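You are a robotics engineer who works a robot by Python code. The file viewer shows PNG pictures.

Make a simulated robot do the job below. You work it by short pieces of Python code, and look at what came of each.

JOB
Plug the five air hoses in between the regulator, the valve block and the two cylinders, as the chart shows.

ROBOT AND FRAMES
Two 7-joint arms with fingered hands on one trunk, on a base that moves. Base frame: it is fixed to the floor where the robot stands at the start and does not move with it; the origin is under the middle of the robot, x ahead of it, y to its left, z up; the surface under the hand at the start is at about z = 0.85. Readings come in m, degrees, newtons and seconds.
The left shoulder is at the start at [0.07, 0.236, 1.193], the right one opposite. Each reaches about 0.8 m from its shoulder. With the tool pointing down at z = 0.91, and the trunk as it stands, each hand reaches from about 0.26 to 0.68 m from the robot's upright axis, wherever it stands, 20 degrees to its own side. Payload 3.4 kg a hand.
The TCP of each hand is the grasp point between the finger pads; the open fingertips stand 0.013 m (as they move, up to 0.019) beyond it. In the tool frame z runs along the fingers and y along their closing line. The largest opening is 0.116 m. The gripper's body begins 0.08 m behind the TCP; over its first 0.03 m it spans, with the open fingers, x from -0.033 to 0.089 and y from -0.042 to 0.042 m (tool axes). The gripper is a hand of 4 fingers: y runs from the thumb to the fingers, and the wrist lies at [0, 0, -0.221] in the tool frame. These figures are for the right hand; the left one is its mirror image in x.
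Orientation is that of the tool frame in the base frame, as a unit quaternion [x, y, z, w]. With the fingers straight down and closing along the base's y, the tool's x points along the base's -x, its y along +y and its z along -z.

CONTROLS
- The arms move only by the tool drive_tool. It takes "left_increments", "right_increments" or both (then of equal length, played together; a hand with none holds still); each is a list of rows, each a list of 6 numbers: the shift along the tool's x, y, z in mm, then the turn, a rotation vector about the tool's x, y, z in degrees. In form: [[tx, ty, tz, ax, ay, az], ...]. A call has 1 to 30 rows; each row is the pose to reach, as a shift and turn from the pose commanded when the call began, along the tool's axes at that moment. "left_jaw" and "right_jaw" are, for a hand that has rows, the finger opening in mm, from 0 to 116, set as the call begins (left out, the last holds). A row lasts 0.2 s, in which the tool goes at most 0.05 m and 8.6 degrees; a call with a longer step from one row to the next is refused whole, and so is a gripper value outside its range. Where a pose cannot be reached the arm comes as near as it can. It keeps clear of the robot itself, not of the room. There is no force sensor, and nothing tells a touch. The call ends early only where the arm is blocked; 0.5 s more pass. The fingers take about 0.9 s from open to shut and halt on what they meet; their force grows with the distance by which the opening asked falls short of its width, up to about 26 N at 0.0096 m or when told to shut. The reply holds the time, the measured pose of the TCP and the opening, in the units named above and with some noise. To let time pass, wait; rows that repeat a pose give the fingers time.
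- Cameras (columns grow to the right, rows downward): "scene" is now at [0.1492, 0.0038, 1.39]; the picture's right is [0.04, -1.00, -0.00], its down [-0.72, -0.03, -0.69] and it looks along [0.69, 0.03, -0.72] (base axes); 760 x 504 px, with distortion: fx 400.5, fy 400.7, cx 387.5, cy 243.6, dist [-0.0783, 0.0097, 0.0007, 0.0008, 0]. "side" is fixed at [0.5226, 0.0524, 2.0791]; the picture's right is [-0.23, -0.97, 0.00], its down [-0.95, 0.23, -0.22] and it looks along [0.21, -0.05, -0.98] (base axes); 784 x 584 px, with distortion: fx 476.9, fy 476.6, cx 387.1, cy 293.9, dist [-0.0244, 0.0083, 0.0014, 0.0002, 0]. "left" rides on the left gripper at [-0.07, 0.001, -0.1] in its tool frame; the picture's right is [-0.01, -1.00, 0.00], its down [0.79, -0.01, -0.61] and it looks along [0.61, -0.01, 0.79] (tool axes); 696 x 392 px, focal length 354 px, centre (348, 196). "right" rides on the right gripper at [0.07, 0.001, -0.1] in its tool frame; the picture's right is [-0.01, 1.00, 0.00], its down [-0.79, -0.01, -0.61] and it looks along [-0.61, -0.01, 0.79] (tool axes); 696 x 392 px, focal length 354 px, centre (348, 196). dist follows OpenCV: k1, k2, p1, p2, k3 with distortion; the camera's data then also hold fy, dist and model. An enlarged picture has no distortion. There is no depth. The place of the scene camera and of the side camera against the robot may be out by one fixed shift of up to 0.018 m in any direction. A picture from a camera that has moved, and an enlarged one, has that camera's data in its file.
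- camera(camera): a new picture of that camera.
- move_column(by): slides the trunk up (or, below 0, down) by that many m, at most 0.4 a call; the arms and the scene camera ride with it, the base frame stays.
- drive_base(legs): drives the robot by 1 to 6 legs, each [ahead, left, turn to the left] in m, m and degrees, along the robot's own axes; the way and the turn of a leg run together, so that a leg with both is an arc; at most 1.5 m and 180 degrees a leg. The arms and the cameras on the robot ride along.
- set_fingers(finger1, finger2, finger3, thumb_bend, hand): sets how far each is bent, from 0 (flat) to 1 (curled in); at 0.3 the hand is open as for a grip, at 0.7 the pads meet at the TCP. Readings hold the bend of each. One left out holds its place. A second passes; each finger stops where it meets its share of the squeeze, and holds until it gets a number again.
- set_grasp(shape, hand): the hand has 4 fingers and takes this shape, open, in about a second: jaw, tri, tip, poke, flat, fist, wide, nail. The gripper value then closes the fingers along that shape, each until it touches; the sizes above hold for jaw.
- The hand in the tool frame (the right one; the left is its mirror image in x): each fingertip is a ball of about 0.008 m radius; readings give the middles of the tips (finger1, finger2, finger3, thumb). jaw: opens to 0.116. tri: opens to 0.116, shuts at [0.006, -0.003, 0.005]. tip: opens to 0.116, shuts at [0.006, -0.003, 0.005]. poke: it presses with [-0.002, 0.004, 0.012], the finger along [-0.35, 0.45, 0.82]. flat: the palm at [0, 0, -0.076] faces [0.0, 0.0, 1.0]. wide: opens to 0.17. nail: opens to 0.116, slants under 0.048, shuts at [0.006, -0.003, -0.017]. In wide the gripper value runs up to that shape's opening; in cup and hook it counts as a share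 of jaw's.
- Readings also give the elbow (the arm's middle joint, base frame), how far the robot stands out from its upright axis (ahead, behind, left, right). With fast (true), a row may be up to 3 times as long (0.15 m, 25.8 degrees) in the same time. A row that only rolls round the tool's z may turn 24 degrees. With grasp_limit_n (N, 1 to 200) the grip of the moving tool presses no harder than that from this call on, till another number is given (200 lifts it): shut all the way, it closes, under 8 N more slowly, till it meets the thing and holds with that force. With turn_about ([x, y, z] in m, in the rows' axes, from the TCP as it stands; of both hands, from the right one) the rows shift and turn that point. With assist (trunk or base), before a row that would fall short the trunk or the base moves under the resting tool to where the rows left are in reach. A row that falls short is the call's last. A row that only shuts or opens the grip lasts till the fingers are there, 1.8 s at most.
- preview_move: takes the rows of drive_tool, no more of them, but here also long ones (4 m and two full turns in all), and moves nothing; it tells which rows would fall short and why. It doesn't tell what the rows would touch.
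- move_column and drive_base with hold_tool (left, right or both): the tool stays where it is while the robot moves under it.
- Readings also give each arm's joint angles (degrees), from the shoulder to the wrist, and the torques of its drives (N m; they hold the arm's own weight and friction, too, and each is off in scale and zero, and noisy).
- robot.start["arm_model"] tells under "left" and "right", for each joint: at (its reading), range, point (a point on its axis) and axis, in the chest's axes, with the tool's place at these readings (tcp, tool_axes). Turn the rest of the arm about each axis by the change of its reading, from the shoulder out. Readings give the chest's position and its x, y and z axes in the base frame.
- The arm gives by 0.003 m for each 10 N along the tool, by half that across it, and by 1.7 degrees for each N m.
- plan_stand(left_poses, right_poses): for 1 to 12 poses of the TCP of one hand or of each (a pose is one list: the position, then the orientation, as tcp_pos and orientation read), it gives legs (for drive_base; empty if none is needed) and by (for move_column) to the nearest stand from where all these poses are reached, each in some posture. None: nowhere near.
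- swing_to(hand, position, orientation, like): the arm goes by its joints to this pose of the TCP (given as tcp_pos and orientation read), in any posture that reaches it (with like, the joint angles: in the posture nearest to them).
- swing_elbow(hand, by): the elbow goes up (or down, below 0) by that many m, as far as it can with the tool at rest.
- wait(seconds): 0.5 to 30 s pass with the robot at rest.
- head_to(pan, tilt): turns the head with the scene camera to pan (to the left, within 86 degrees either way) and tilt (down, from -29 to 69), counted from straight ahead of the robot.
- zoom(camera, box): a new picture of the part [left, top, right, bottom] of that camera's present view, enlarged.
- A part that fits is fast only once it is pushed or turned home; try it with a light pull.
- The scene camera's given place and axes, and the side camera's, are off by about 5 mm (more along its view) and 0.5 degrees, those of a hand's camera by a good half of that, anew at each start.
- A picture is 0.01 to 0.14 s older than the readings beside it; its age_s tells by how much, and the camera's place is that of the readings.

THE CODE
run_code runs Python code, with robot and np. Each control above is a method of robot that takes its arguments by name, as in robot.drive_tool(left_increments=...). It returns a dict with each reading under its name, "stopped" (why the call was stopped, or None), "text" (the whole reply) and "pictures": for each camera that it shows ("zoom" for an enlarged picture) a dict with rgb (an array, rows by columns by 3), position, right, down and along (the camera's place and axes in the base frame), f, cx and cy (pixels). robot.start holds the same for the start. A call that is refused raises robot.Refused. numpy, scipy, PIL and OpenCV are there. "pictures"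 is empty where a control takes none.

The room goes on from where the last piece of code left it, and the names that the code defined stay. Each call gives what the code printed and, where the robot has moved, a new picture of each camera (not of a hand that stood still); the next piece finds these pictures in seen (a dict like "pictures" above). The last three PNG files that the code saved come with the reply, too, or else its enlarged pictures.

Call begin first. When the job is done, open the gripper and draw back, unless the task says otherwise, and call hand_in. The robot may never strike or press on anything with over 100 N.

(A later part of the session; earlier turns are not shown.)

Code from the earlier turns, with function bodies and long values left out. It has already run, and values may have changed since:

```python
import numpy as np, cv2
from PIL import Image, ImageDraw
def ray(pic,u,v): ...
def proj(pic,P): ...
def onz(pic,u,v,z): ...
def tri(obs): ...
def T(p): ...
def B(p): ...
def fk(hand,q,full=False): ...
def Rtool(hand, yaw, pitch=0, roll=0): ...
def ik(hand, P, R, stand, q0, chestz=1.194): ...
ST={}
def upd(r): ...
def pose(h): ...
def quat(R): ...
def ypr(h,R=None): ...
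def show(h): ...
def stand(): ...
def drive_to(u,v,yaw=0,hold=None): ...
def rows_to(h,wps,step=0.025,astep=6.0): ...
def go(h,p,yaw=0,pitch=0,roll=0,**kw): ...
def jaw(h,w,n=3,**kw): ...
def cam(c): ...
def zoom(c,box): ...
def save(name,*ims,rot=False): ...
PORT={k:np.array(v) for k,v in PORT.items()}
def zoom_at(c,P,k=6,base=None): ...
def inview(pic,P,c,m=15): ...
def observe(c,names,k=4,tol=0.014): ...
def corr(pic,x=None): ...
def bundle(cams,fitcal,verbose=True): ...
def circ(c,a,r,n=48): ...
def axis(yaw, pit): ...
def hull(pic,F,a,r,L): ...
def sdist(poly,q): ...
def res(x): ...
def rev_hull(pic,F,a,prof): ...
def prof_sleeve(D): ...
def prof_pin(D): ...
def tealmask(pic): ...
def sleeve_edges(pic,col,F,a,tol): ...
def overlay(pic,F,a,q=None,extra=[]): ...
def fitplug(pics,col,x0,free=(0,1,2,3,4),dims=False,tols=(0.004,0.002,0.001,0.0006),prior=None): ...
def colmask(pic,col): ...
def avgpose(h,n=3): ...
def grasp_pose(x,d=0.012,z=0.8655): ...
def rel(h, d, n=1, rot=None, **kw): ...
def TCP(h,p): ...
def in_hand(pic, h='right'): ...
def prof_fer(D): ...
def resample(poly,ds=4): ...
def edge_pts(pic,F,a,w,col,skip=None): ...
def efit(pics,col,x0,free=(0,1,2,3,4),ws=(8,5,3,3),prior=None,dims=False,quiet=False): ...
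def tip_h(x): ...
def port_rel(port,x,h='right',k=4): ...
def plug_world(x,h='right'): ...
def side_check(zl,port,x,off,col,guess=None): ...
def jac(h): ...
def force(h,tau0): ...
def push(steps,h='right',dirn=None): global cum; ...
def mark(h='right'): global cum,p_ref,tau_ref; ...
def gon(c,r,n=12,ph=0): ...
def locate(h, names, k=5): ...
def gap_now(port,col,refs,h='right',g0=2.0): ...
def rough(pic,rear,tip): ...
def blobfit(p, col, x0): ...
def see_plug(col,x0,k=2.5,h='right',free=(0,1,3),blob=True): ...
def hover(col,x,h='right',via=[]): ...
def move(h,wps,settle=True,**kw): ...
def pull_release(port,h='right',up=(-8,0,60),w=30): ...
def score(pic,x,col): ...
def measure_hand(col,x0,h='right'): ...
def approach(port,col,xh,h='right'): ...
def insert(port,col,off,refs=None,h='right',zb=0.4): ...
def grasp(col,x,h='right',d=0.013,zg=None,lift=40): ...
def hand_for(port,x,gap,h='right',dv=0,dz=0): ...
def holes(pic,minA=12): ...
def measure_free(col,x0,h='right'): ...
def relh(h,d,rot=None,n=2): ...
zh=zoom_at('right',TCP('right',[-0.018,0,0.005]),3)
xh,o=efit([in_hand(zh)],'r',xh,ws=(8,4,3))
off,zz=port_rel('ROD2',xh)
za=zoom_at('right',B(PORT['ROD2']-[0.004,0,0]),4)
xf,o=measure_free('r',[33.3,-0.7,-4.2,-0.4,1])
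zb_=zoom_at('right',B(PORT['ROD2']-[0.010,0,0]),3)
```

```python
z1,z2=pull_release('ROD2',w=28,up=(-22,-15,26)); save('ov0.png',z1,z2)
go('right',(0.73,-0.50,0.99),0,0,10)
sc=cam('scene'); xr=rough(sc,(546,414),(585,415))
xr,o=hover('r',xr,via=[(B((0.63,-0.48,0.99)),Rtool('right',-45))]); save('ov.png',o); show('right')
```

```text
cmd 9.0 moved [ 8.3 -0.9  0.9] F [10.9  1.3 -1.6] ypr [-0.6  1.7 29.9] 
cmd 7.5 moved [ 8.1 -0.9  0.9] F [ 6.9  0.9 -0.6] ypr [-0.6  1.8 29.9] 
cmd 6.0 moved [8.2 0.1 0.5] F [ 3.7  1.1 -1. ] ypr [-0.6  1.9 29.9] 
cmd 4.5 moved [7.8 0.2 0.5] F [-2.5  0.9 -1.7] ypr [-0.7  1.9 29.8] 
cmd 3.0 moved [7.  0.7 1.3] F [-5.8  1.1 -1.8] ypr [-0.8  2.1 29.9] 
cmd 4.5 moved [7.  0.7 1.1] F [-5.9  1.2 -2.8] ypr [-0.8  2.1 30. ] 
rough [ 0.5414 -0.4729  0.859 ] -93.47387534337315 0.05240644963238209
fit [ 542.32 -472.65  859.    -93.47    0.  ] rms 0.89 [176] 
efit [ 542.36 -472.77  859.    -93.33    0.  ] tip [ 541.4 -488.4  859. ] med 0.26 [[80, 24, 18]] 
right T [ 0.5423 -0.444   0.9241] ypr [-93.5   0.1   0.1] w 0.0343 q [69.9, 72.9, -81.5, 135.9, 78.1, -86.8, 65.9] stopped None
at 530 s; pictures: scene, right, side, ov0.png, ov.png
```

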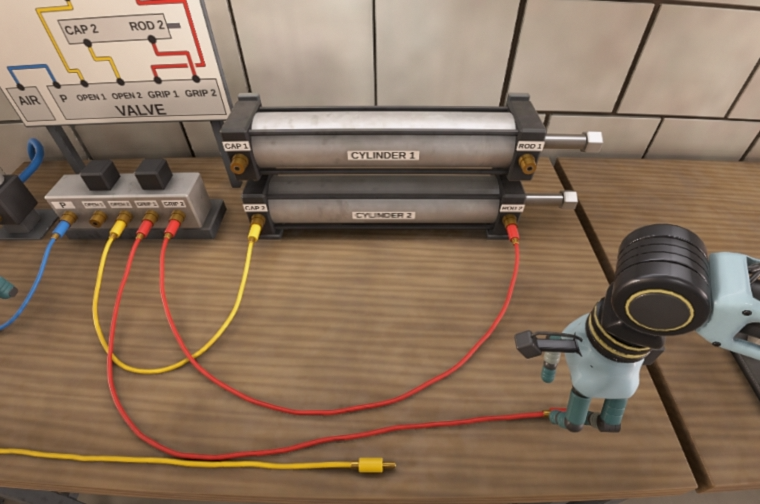

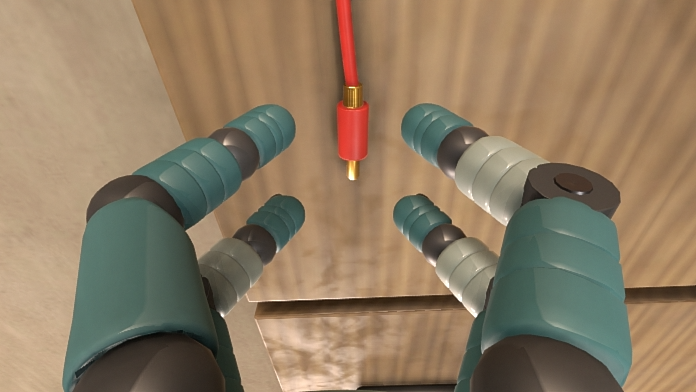

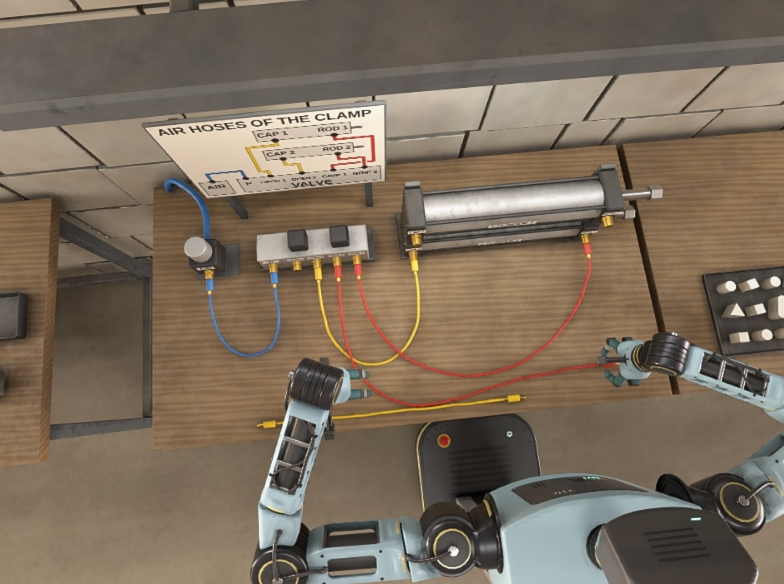

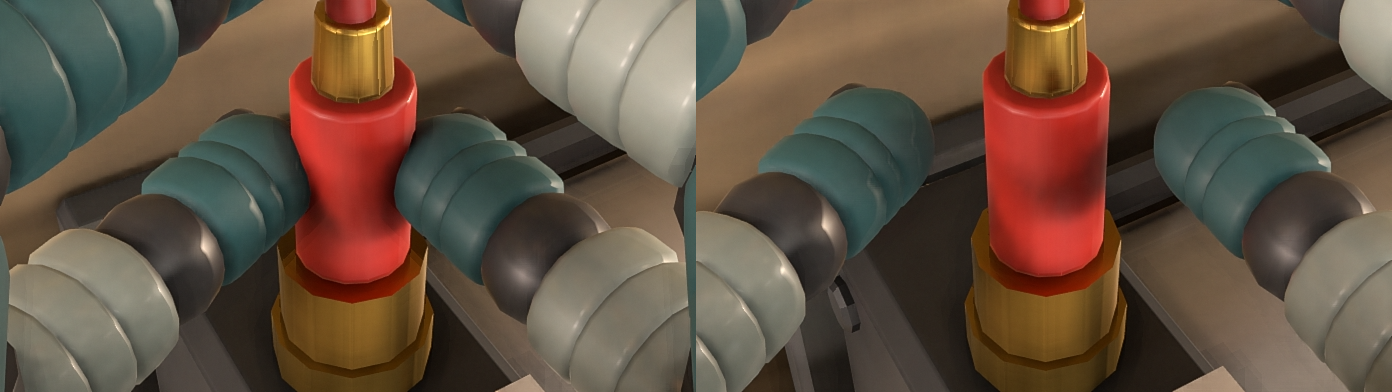

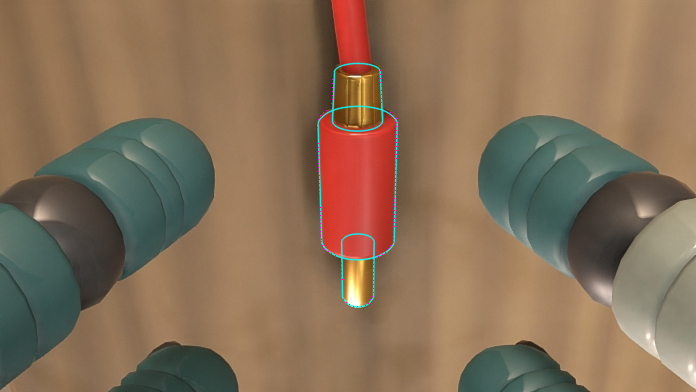

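```python
def crop_up(z,P,s=3,r=60):
    u,v=proj(z,P); im=Image.fromarray(z['rgb']).crop((int(u-r),int(v-r),int(u+r),int(v+r))); return np.array(im.resize((2*r*s,2*r*s),Image.LANCZOS))
ims=[]
for nm in ['ROD2','CAP2','GRIP2','OPEN2']:
    P=B(PORT[nm]+[-0.012,0.013,0.018]); z=zoom_at('side',P,6); ims.append(crop_up(z,P,2,90))
save('ov.png',*ims)
```

```text
at 530 s; pictures: ov.png
```

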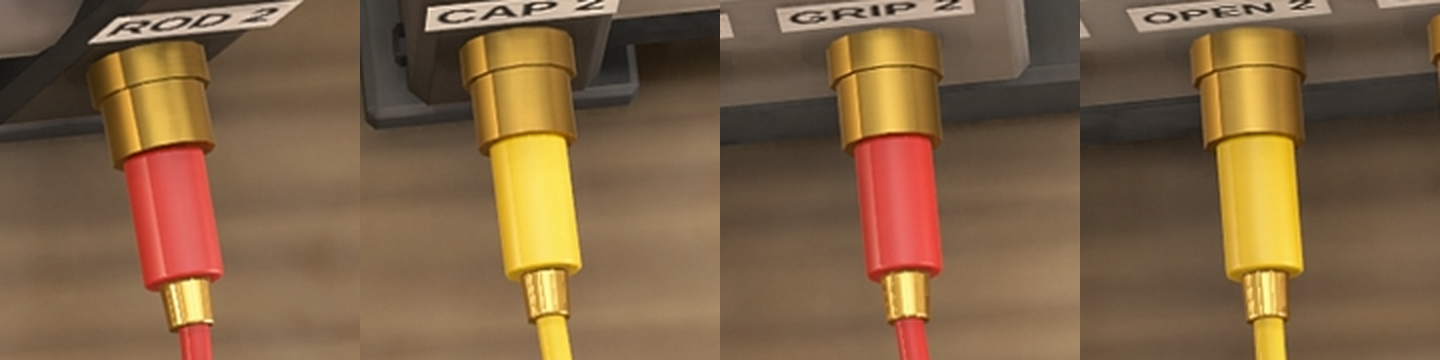

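```python
ZG=0.8644
xh,o1,o2=grasp('r',xr,lift=30); save('ov0.png',o1,o2)
upd(robot.wait(seconds=1)); xh,o=measure_hand('r',xh)
if abs(xh[2]+5.0)<1.7 and abs(xh[4])<7:
    move('right',[(B((0.60,-0.445,0.96)),Rtool('right',-60)),(B((0.68,-0.445,1.01)),Rtool('right',-20)),hand_for('ROD1',xh,0.04)],step=0.012,astep=4); show('right')
    xh,off=approach('ROD1','r',xh); show('right')
```

```text
fit [ 32.33  -0.29 -10.48  -0.01   0.  ] rms 0.95 [255] 
efit [ 31.8   -0.27 -10.08  -0.01   0.  ] tip [ 47.5  -0.3 -10.1] med 0.26 [[120, 34, 26]] 
final step [ 0.2  0.  -4.8] dz 0.23548491980899797
widths 0.0028 0.0024 [[0.0192, 0.0107, 0.0049], [-0.019, 0.0135, 0.0042], [-0.0194, -0.0125, 0.0038], [0.0191, -0.0093, 0.006]] [ 0.5455 -0.4409  0.8654]
in hand [31.97  0.06 -6.77  0.74 -0.23] tip [47.67  0.26 -6.83] scores [104, 104, 103, 103, 103, 103]
in hand [32.03  0.06 -6.87  0.75 -0.24] tip [47.73  0.27 -6.93] scores [103, 103, 103, 103, 102, 102]
at 541 s; pictures: scene, right, side, ov0.png
```

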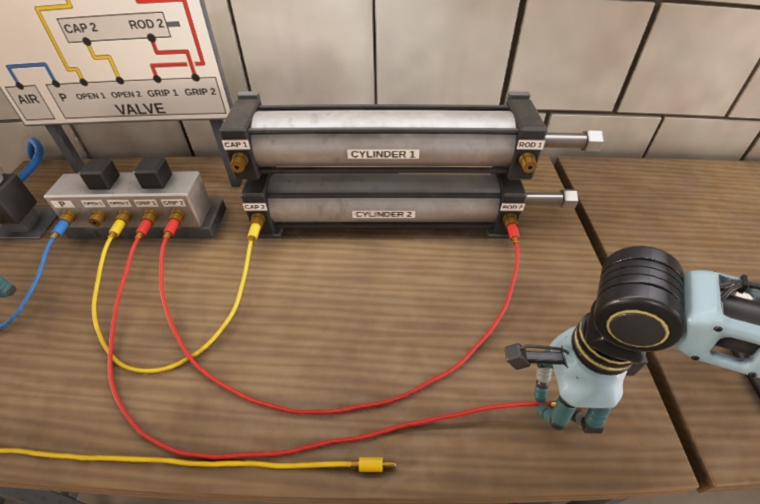

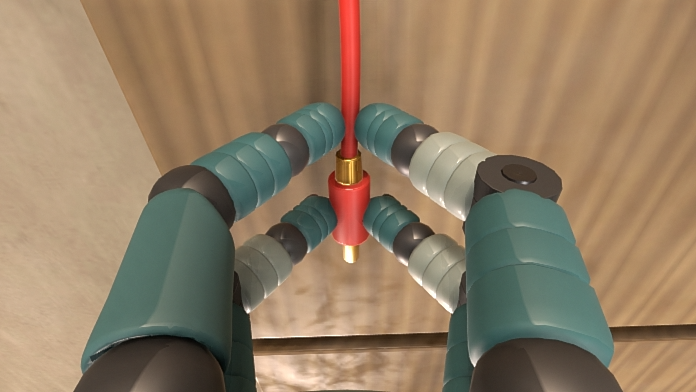

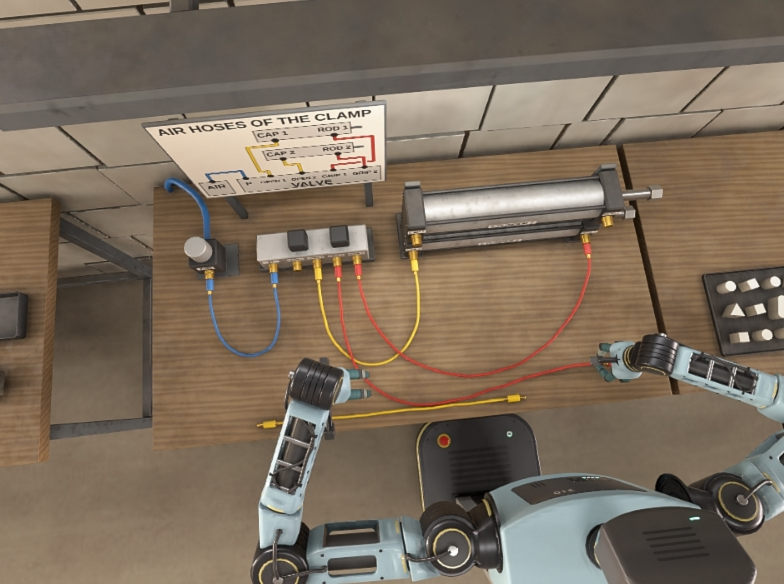

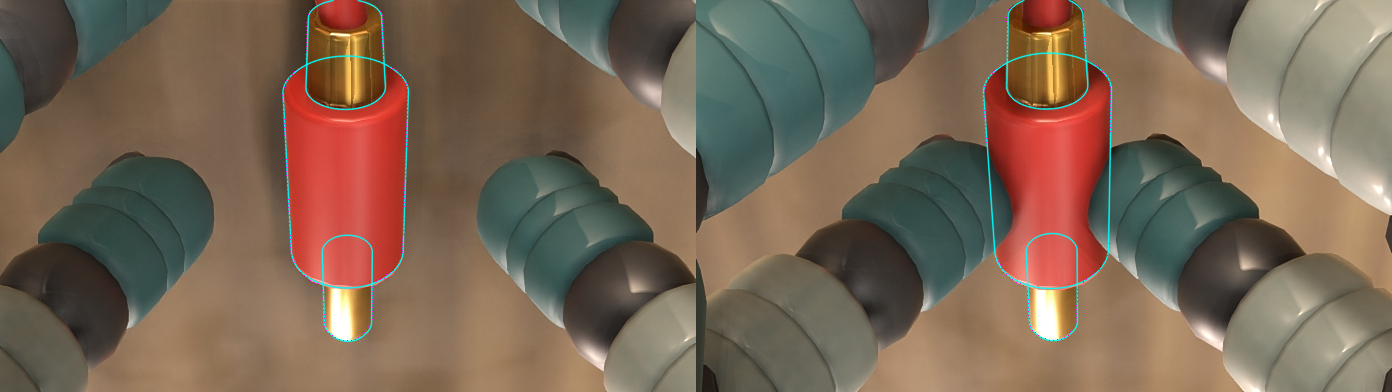

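```python
move('right',[(B((0.60,-0.445,0.93)),Rtool('right',-60))],step=0.012,astep=4); xh,o=measure_hand('r',xh)
if xh[2]>-9.5:
    move('right',[(B((0.68,-0.445,1.0)),Rtool('right',-20)),hand_for('ROD1',xh,0.04)],step=0.012,astep=4); show('right')
    xh,off=approach('ROD1','r',xh); show('right')
```

```text
in hand [31.88  0.03 -7.55  1.   -1.09] tip [47.57  0.3  -7.85] scores [103, 103, 103, 102, 102, 102]
right T [ 0.7626 -0.4464  1.037 ] ypr [-1.4  1.5  0.1] w 0.0013 q [88.9, 41.1, -78.5, 79.1, 86.2, -99.1, -51.6] stopped None
in hand [30.48  0.17 -9.52  1.65 -7.12] tip [ 46.05   0.62 -11.47] scores [99, 98, 97, 97, 58, 57]
in hand [30.78  0.16 -9.84  1.64 -7.05] tip [ 46.36   0.61 -11.76] scores [94, 94, 94, 94, 94, 93]
port - tip (img) [10.72  0.03 -1.26] (kin) [10.91 -0.09 -0.98] ring d 10.31 plug dir [-0.19  0.08]
right T [ 0.7912 -0.4438  1.0381] ypr [-1.8  7.1 -0. ] w 0.0013 q [88.8, 39.1, -78.4, 76.2, 82.0, -94.5, -52.3] stopped None
at 554 s; pictures: scene, right, side, ov.png
```

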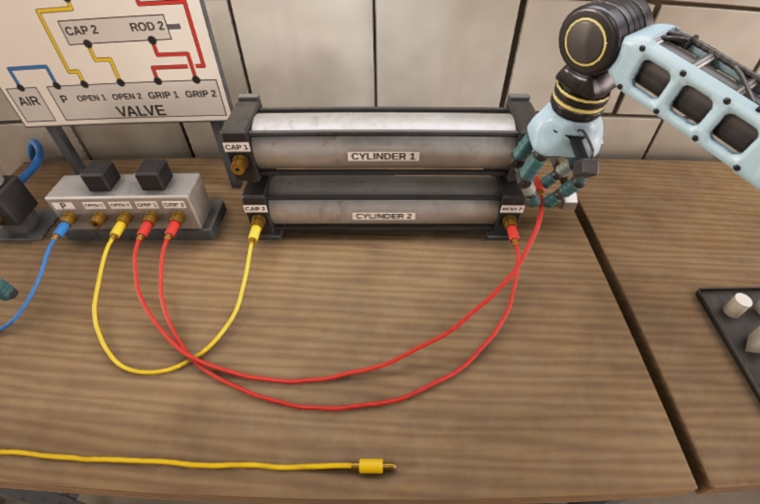

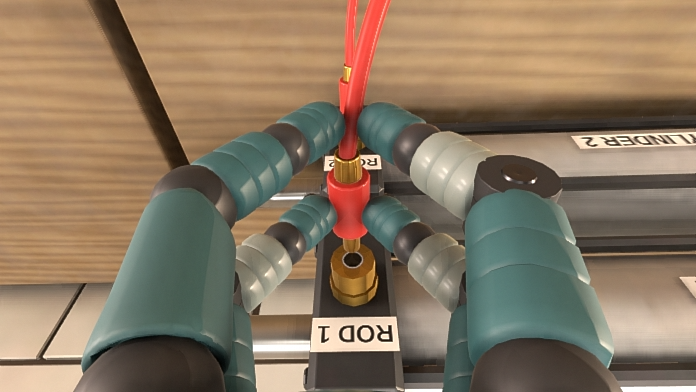

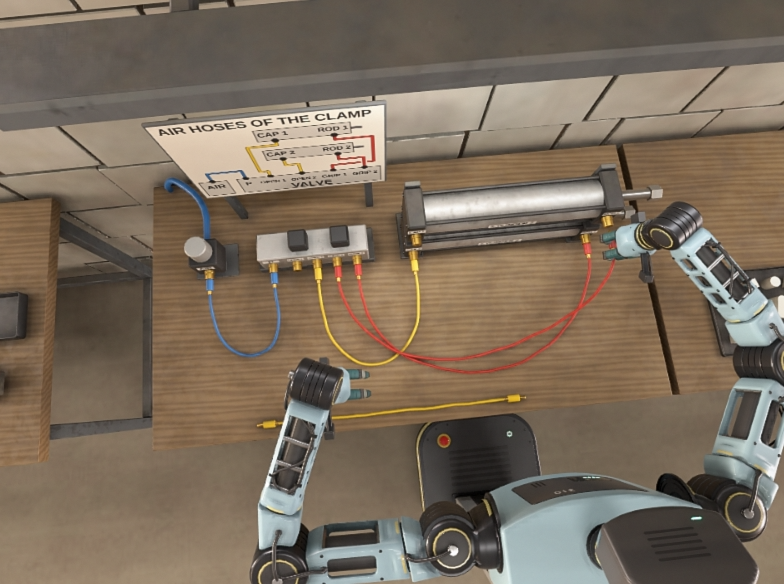

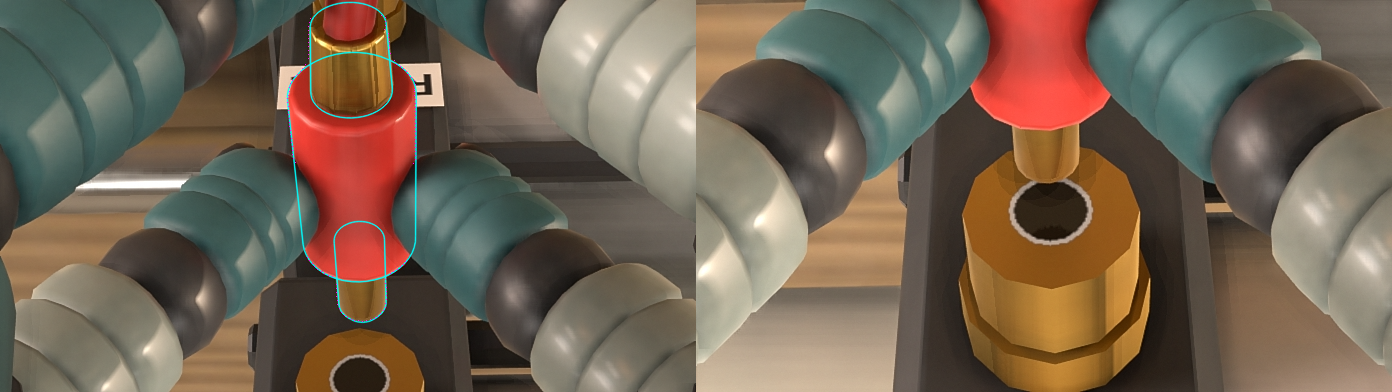

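```python
zh=zoom_at('right',TCP('right',[-0.018,0,0.005]),3); xh,o=efit([in_hand(zh)],'r',xh,ws=(8,4,3))
off,zz=port_rel('ROD1',xh)
rel('right',[off[0]-2.5,off[1],off[2]+0.7],n=2); mark()
za=zoom_at('right',B(PORT['ROD1']-[0.004,0,0]),4)
for s in [3,3,3,3,2.5,1.5]:
    push([s])
    if force('right',tau_ref)[0]>9: break
zb_=zoom_at('right',B(PORT['ROD1']-[0.012,0,0]),3); save('ov.png',za,zb_)
```

```text
efit [30.72  0.15 -9.77  1.59 -6.95] tip [ 46.3   0.6 -11.7] med 0.27 [[71, 28, 19]] 
port - tip (img) [10.78  0.05 -1.35] (kin) [10.98 -0.07 -1.07] ring d 10.27 plug dir [-0.24  0.18]
cmd 3.0 moved [ 0.5 -0.3 -0.5] F [ 0.7 -0.1 -2.3] ypr [-1.9  7.2  0. ] 
cmd 6.0 moved [ 3.8 -0.4 -0.8] F [ 2.7  0.  -2. ] ypr [-1.9  7.2  0. ] 
cmd 9.0 moved [ 6.5 -0.2 -0.3] F [ 4.9 -0.3 -2.5] ypr [-1.9  7.2  0. ] 
cmd 12.0 moved [ 8.3  0.2 -0.3] F [ 4.2 -0.1 -3. ] ypr [-2.1  7.1  0. ] 
cmd 14.5 moved [11.3  0.5  0.5] F [ 6.  -0.1 -1.8] ypr [-2.1  7.2  0. ] 
cmd 16.0 moved [11.9 -0.1  1.3] F [ 9.2  0.1 -3.1] ypr [-1.9  7.  -0.1]
at 558 s; pictures: scene, right, side, ov.png
```

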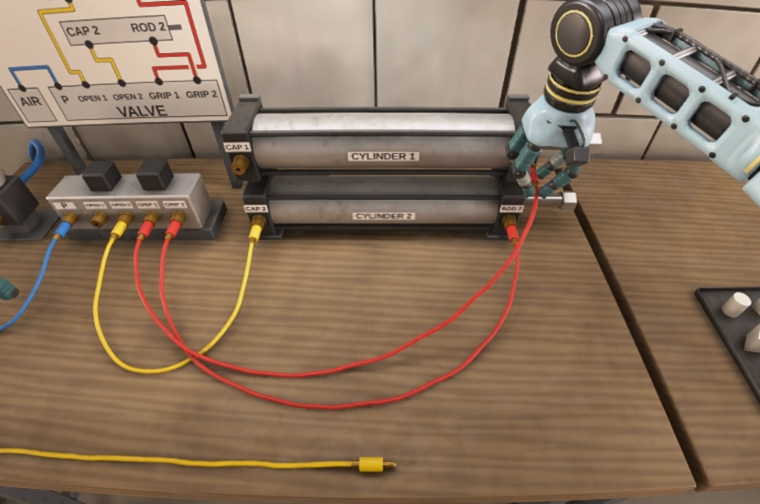

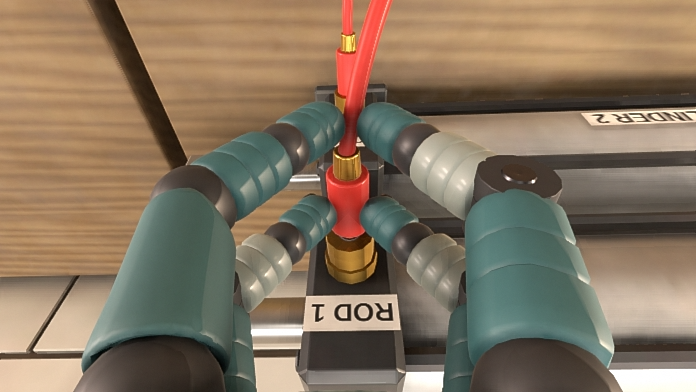

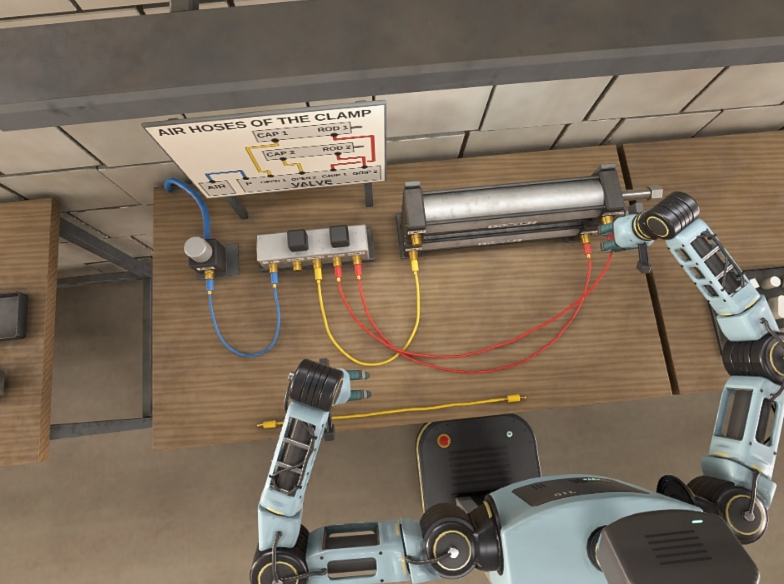

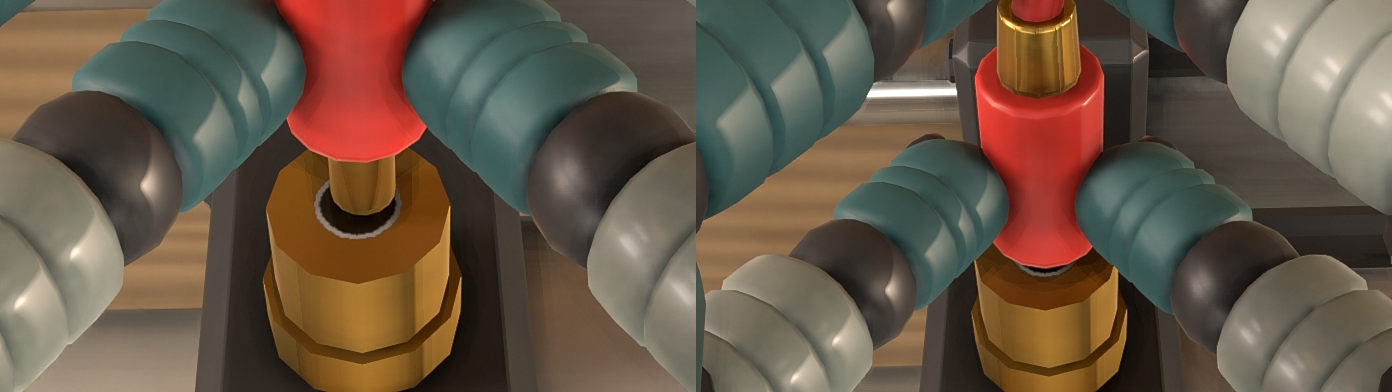

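```python
push([-2,-1.5]); jaw('right',25,n=4); upd(robot.wait(seconds=0.5))
xf,o=measure_free('r',[30.5,0,-9,1.5,-4]); show('right'); save('ov.png',o)
```

```text
cmd 14.0 moved [12.1 -0.3  1.1] F [ 7.7 -0.3 -4. ] ypr [-2.   7.  -0.2] 
cmd 12.5 moved [11.7 -0.1  0.9] F [ 3.2 -0.4 -4.4] ypr [-2.   7.4 -0.2] 
free [29.78 -0.09 -8.01  1.3  -5.58] [124, 124, 124, 124, 123]
right T [ 0.8126 -0.443   1.0352] ypr [-1.9  7.  -0.1] w 0.0254 q [89.1, 34.8, -78.5, 68.3, 81.1, -94.1, -55.9] stopped None
at 561 s; pictures: scene, right, side, ov.png
```

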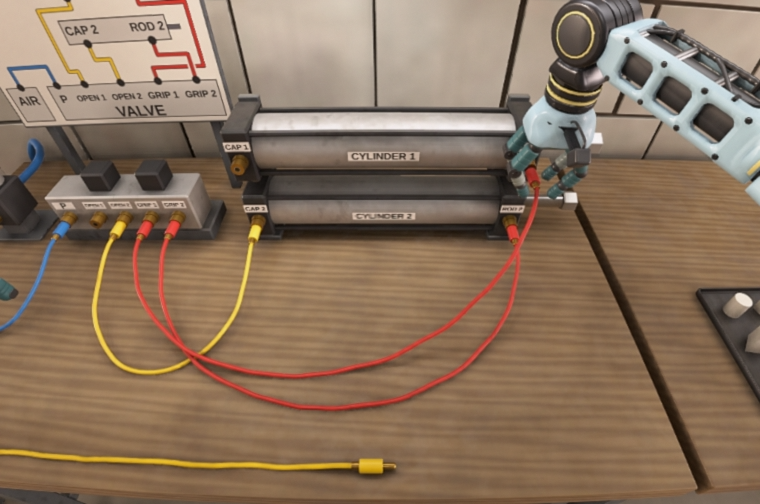

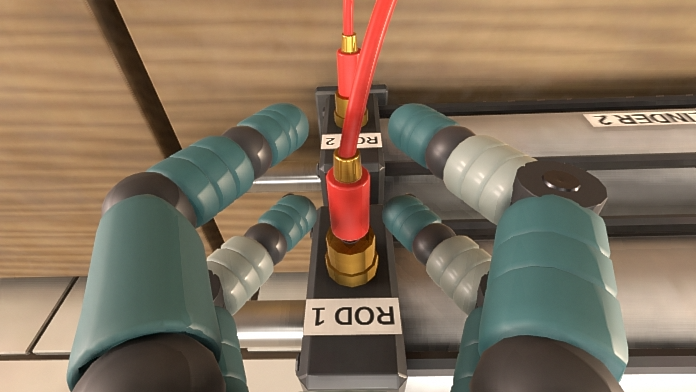

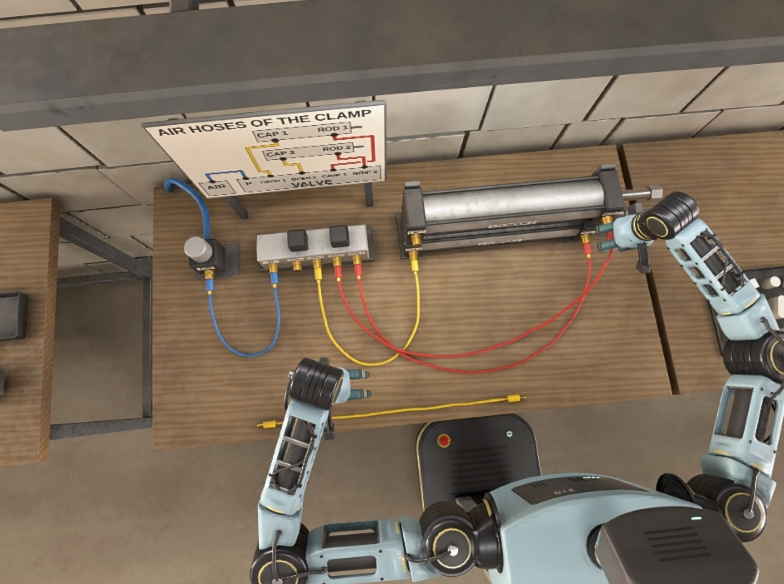

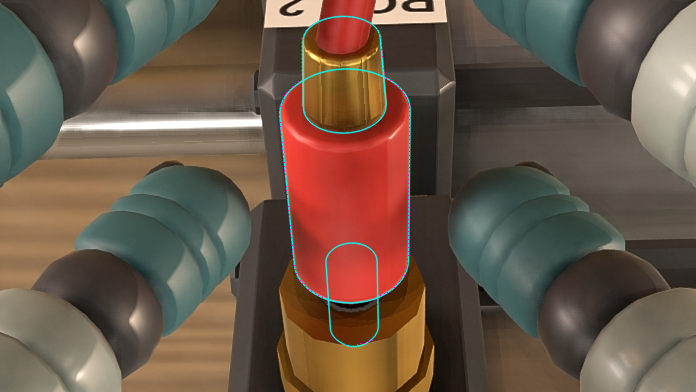

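```python
relh('right',[-3.3,-0.1,-1.8],rot=[0,3.5,1.3]); upd(robot.wait(seconds=0.5))
xf,o=measure_free('r',[33.5,-0.7,-4.3,0,-2])
jaw('right',0,n=1,grasp_limit_n=5); jaw('right',0,n=3,grasp_limit_n=200); print(ST['right_fingertips'])
mark()
for s in [2,2,2,1.5,1.5,1.5,1.5]:
    push([s])
    if force('right',tau_ref)[0]>20: break
zb_=zoom_at('right',B(PORT['ROD1']-[0.010,0,0]),3); save('ov.png',o,zb_)
```

```text
free [32.94 -1.15 -3.67 -0.06 -2.1 ] [123, 123, 122, 122, 122]
[[0.0186, 0.0117, 0.0049], [-0.019, 0.0127, 0.004], [-0.0186, -0.0134, 0.0056], [0.0189, -0.0068, 0.0058]]
cmd 2.0 moved [1.1 0.6 0.7] F [ 5.  -1.   1.9] ypr [-0.5  3.5 -0.2] 
cmd 4.0 moved [1.4 0.7 1. ] F [ 9.1 -0.8  2.2] ypr [-0.5  3.5 -0.2] 
cmd 6.0 moved [ 1.2 -0.6  0.1] F [12.9 -0.2  2.9] ypr [-0.7  3.2 -0.1] 
cmd 7.5 moved [1.6 1.7 2.4] F [16.3 -0.7  1.4] ypr [-0.7  3.2 -0.1] 
cmd 9.0 moved [ 6.6 -0.5  0.5] F [12.8 -0.4  2.2] ypr [-0.7  3.2 -0.2] 
cmd 10.5 moved [ 6.7 -0.4  0.7] F [13.   0.4  3. ] ypr [-0.7  3.3 -0.2] 
cmd 12.0 moved [ 6.9 -0.6  1. ] F [16.9 -0.4  3.7] ypr [-0.7  3.2 -0.2]
at 569 s; pictures: scene, right, side, ov.png
```

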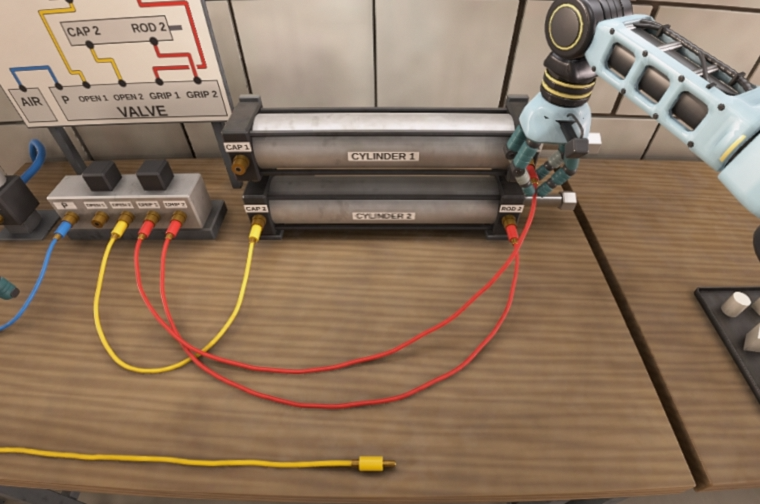

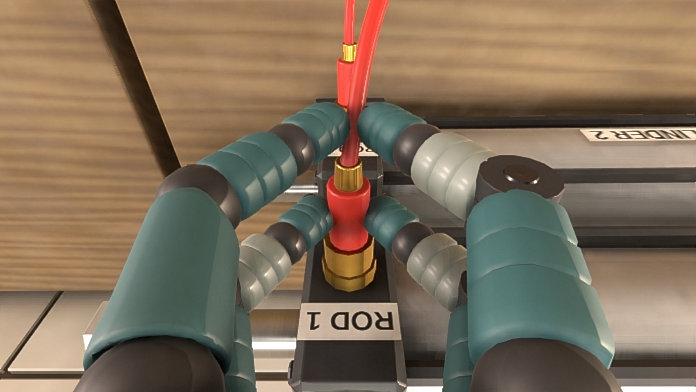

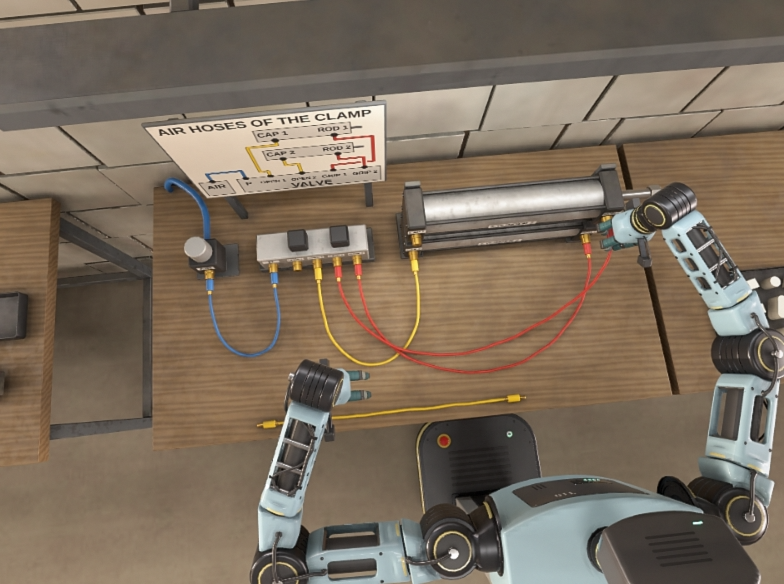

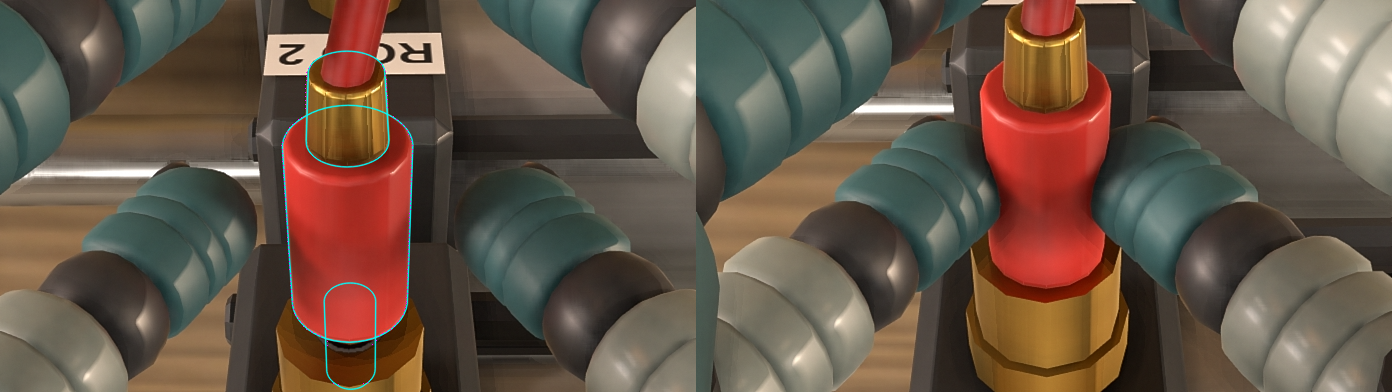

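```python
z1,z2=pull_release('ROD1',w=28,up=(-10,0,45)); save('ov0.png',z1,z2)
move('right',[(B((0.76,-0.52,1.10)),Rtool('right',20)),(B((0.79,-0.55,1.09)),Rtool('right',75))],jaw=50)
a1=zoom_at('right',B(PORT['ROD1']-[0.008,0,0]),5)
go('right',(0.79,-0.55,0.965),75)
a2=zoom_at('right',B(PORT['ROD2']-[0.008,0,0]),5); save('ov.png',a1,a2)
```

```text
cmd 9.0 moved [ 6.8 -0.5  0.8] F [12.2  0.8  0.3] ypr [-0.7  3.3 -0.2] 
cmd 7.5 moved [ 6.5 -0.6  0.7] F [ 6.2 -0.7 -0.3] ypr [-0.5  3.6 -0.2] 
cmd 6.0 moved [ 6.4 -0.5  0.7] F [ 4.5  0.4 -0.7] ypr [-0.5  3.6 -0.2] 
cmd 4.5 moved [ 6.1 -0.5  0.5] F [-0.3  1.  -1.6] ypr [-0.5  3.6 -0.3] 
cmd 3.0 moved [5.8 0.8 1.6] F [-3.9  1.1  0.7] ypr [-0.5  3.6 -0.3] 
cmd 4.5 moved [6.  0.8 1.5] F [-1.1  0.1 -0.6] ypr [-0.5  3.6 -0.2]
at 582 s; pictures: scene, right, side, ov0.png, ov.png
```

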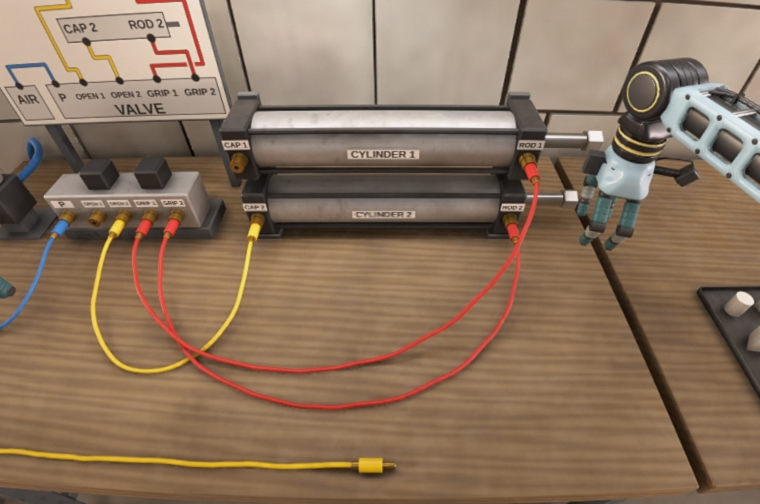

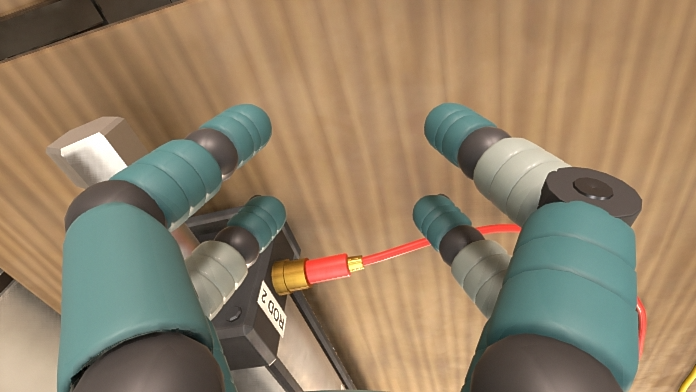

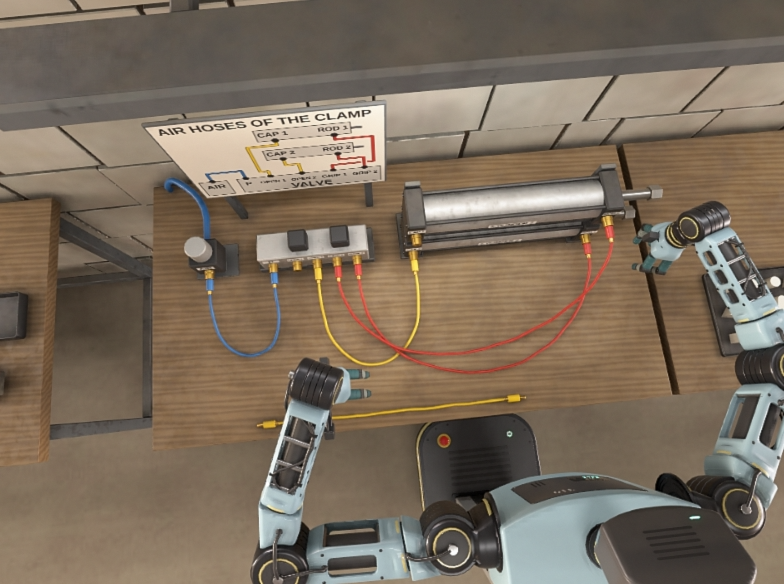

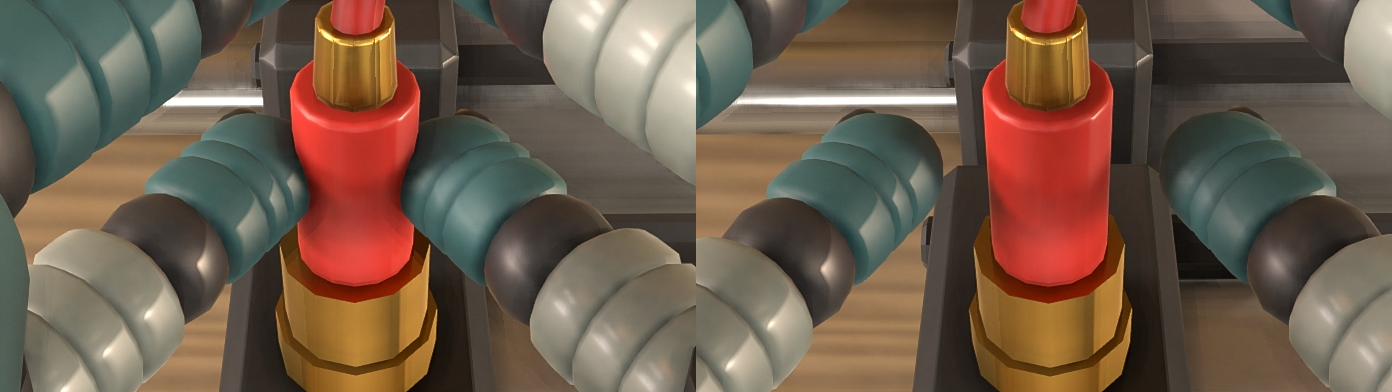

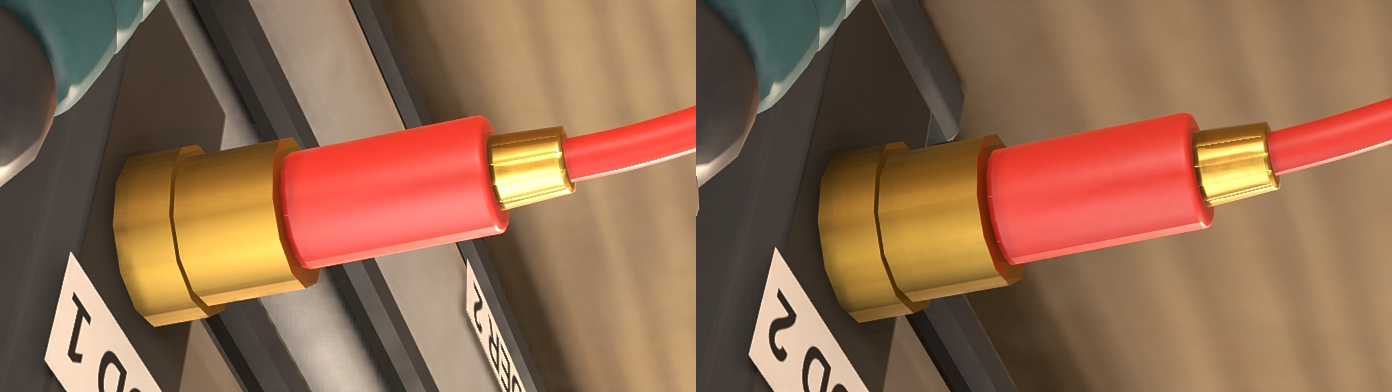

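```python
move('right',[(B((0.74,-0.56,1.08)),Rtool('right',60)),(B((0.60,-0.50,1.10)),Rtool('right',20))],jaw=34)
drive_to(0.16,0.46,0); upd(robot.wait(seconds=1)); show('right')
sc=cam('scene'); print(proj(corr(sc),B((0.487,0.42,0.859))))
xr=np.array([487,410,859,88,0.]); 
z=corr(zoom_at('scene',B(xr[:3]/1000),4)); xr=blobfit(z,'y',xr); print(xr)
xr,o=hover('y',xr,via=[(B((0.52,0.28,1.02)),Rtool('right',50))]); save('ov.png',o); show('right')
```

```text
stand [ 0.1667  0.4486 -0.85  ] None
right T [0.5625 0.1575 1.1   ] ypr [19.8 -0.2 -0.1] w 0.0346 q [94.6, 70.3, -72.3, 117.3, 101.8, -108.8, -61.1] stopped None
[395.2269 432.1209]
[487.299  409.9152 859.      88.       0.    ]
fit [486.24 410.5  859.    89.34   0.  ] rms 0.7 [152] 
efit [486.15 410.63 859.    89.69   0.  ] tip [486.2 426.3 859. ] med 0.24 [[81, 28, 18]] 
right T [0.4868 0.3805 0.9249] ypr [87.6 -0.2 -0.1] w 0.0346 q [77.1, 35.3, -90.3, 128.2, 76.9, -90.5, -85.5] stopped None
at 595 s; pictures: scene, right, left, side, ov.png
```

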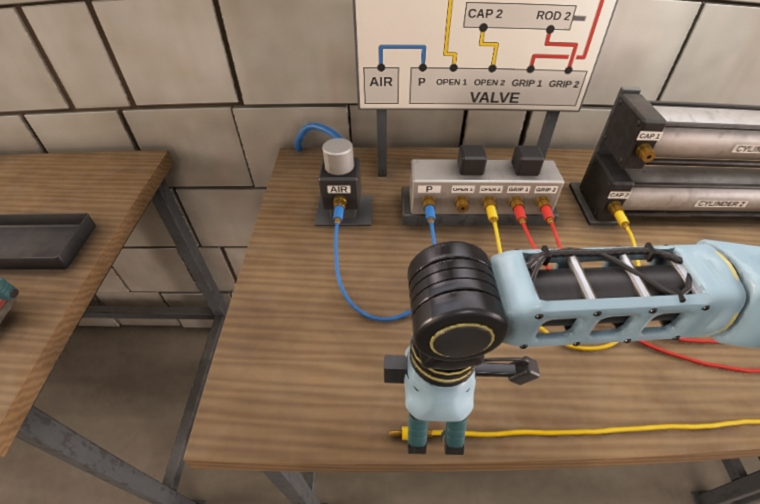

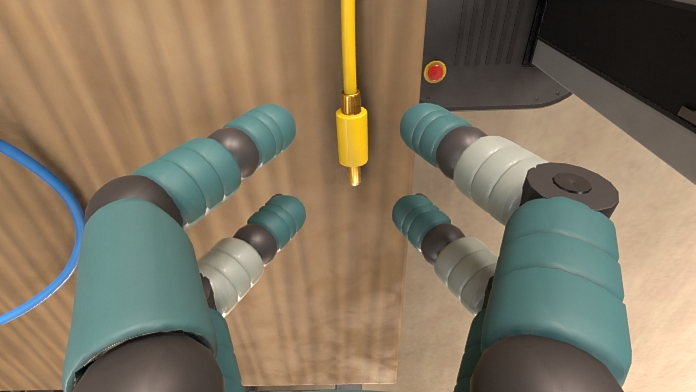

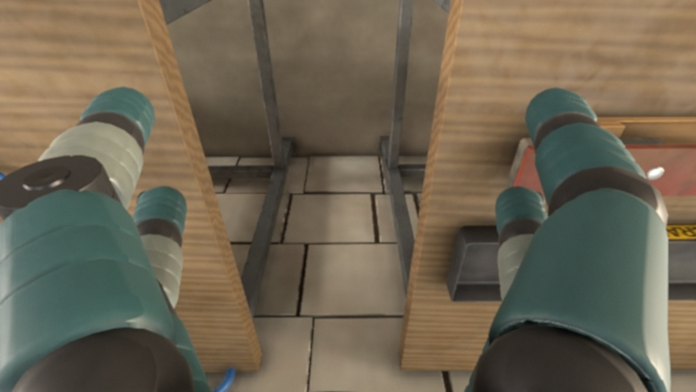

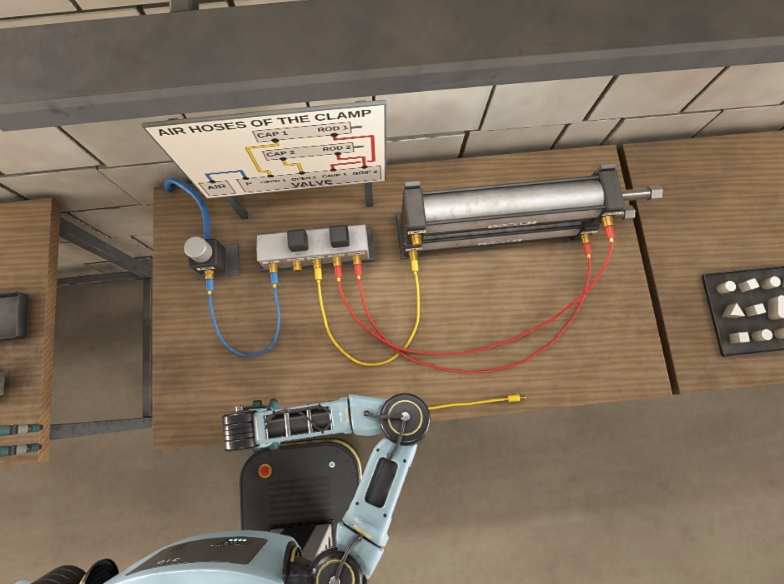

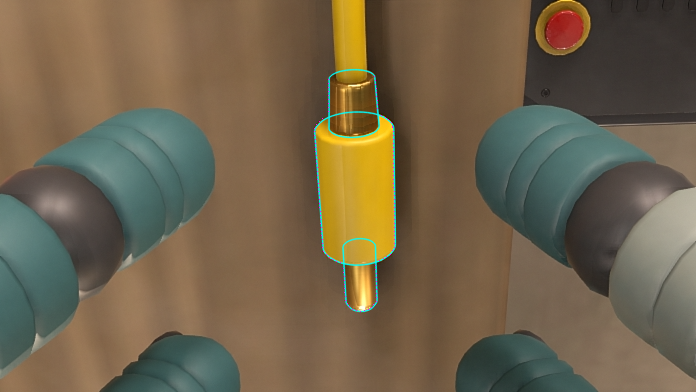

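```python
ZG=0.8646
xh,o1,o2=grasp('y',xr,d=0.0125,lift=40); save('ov0.png',o1,o2)
if xh[2]>-8 and abs(xh[4])<7:
    drive_to(0.208,0.45,0); upd(robot.wait(seconds=1))
    move('right',[(B((0.61,0.33,0.95)),Rtool('right',55)),(B((0.70,0.30,0.955)),Rtool('right',20)),(B((0.765,0.292,0.945)),Rtool('right',0))],step=0.012,astep=4)
    xh,off=approach('OPEN1','y',xh); show('right')
```

```text
fit [32.97 -1.01 -9.65 -0.81  0.  ] rms 1.72 [221] 
efit [33.07 -0.8  -9.5  -0.37  0.  ] tip [48.8 -0.9 -9.5] med 0.26 [[120, 34, 25]] 
final step [ 0.1  1.6 -4. ] dz 0.09192766860868673
widths 0.0032 0.0025 [[0.0187, 0.008, 0.0049], [-0.02, 0.0123, 0.0043], [-0.019, -0.012, 0.0044], [0.0192, -0.01, 0.0061]] [0.4859 0.3796 0.8642]
in hand [31.82  0.83 -5.51  2.06  1.49] tip [47.5  1.4 -5.1] scores [103, 103, 103, 103, 102, 102]
stand [ 0.2109  0.453  -0.85  ] None
in hand [31.52  0.76 -5.59  1.86  0.8 ] tip [47.21  1.27 -5.37] scores [112, 112, 112, 112, 112, 112]
in hand [31.32  0.79 -5.45  1.83  0.72] tip [47.01  1.29 -5.25] scores [112, 112, 112, 111, 111, 111]
port - tip (img) [10.68  0.31 -0.07] (kin) [10.72 -1.22  0.01] ring d 9.99 plug dir [-0.21 -0.21]
right T [0.7934 0.2938 0.9231] ypr [-2.  -0.9  0.2] w 0.0029 q [79.2, 23.0, -81.4, 61.5, 79.9, -89.5, -50.9] stopped None
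at 624 s; pictures: scene, right, left, side, ov0.png, ov.png
```

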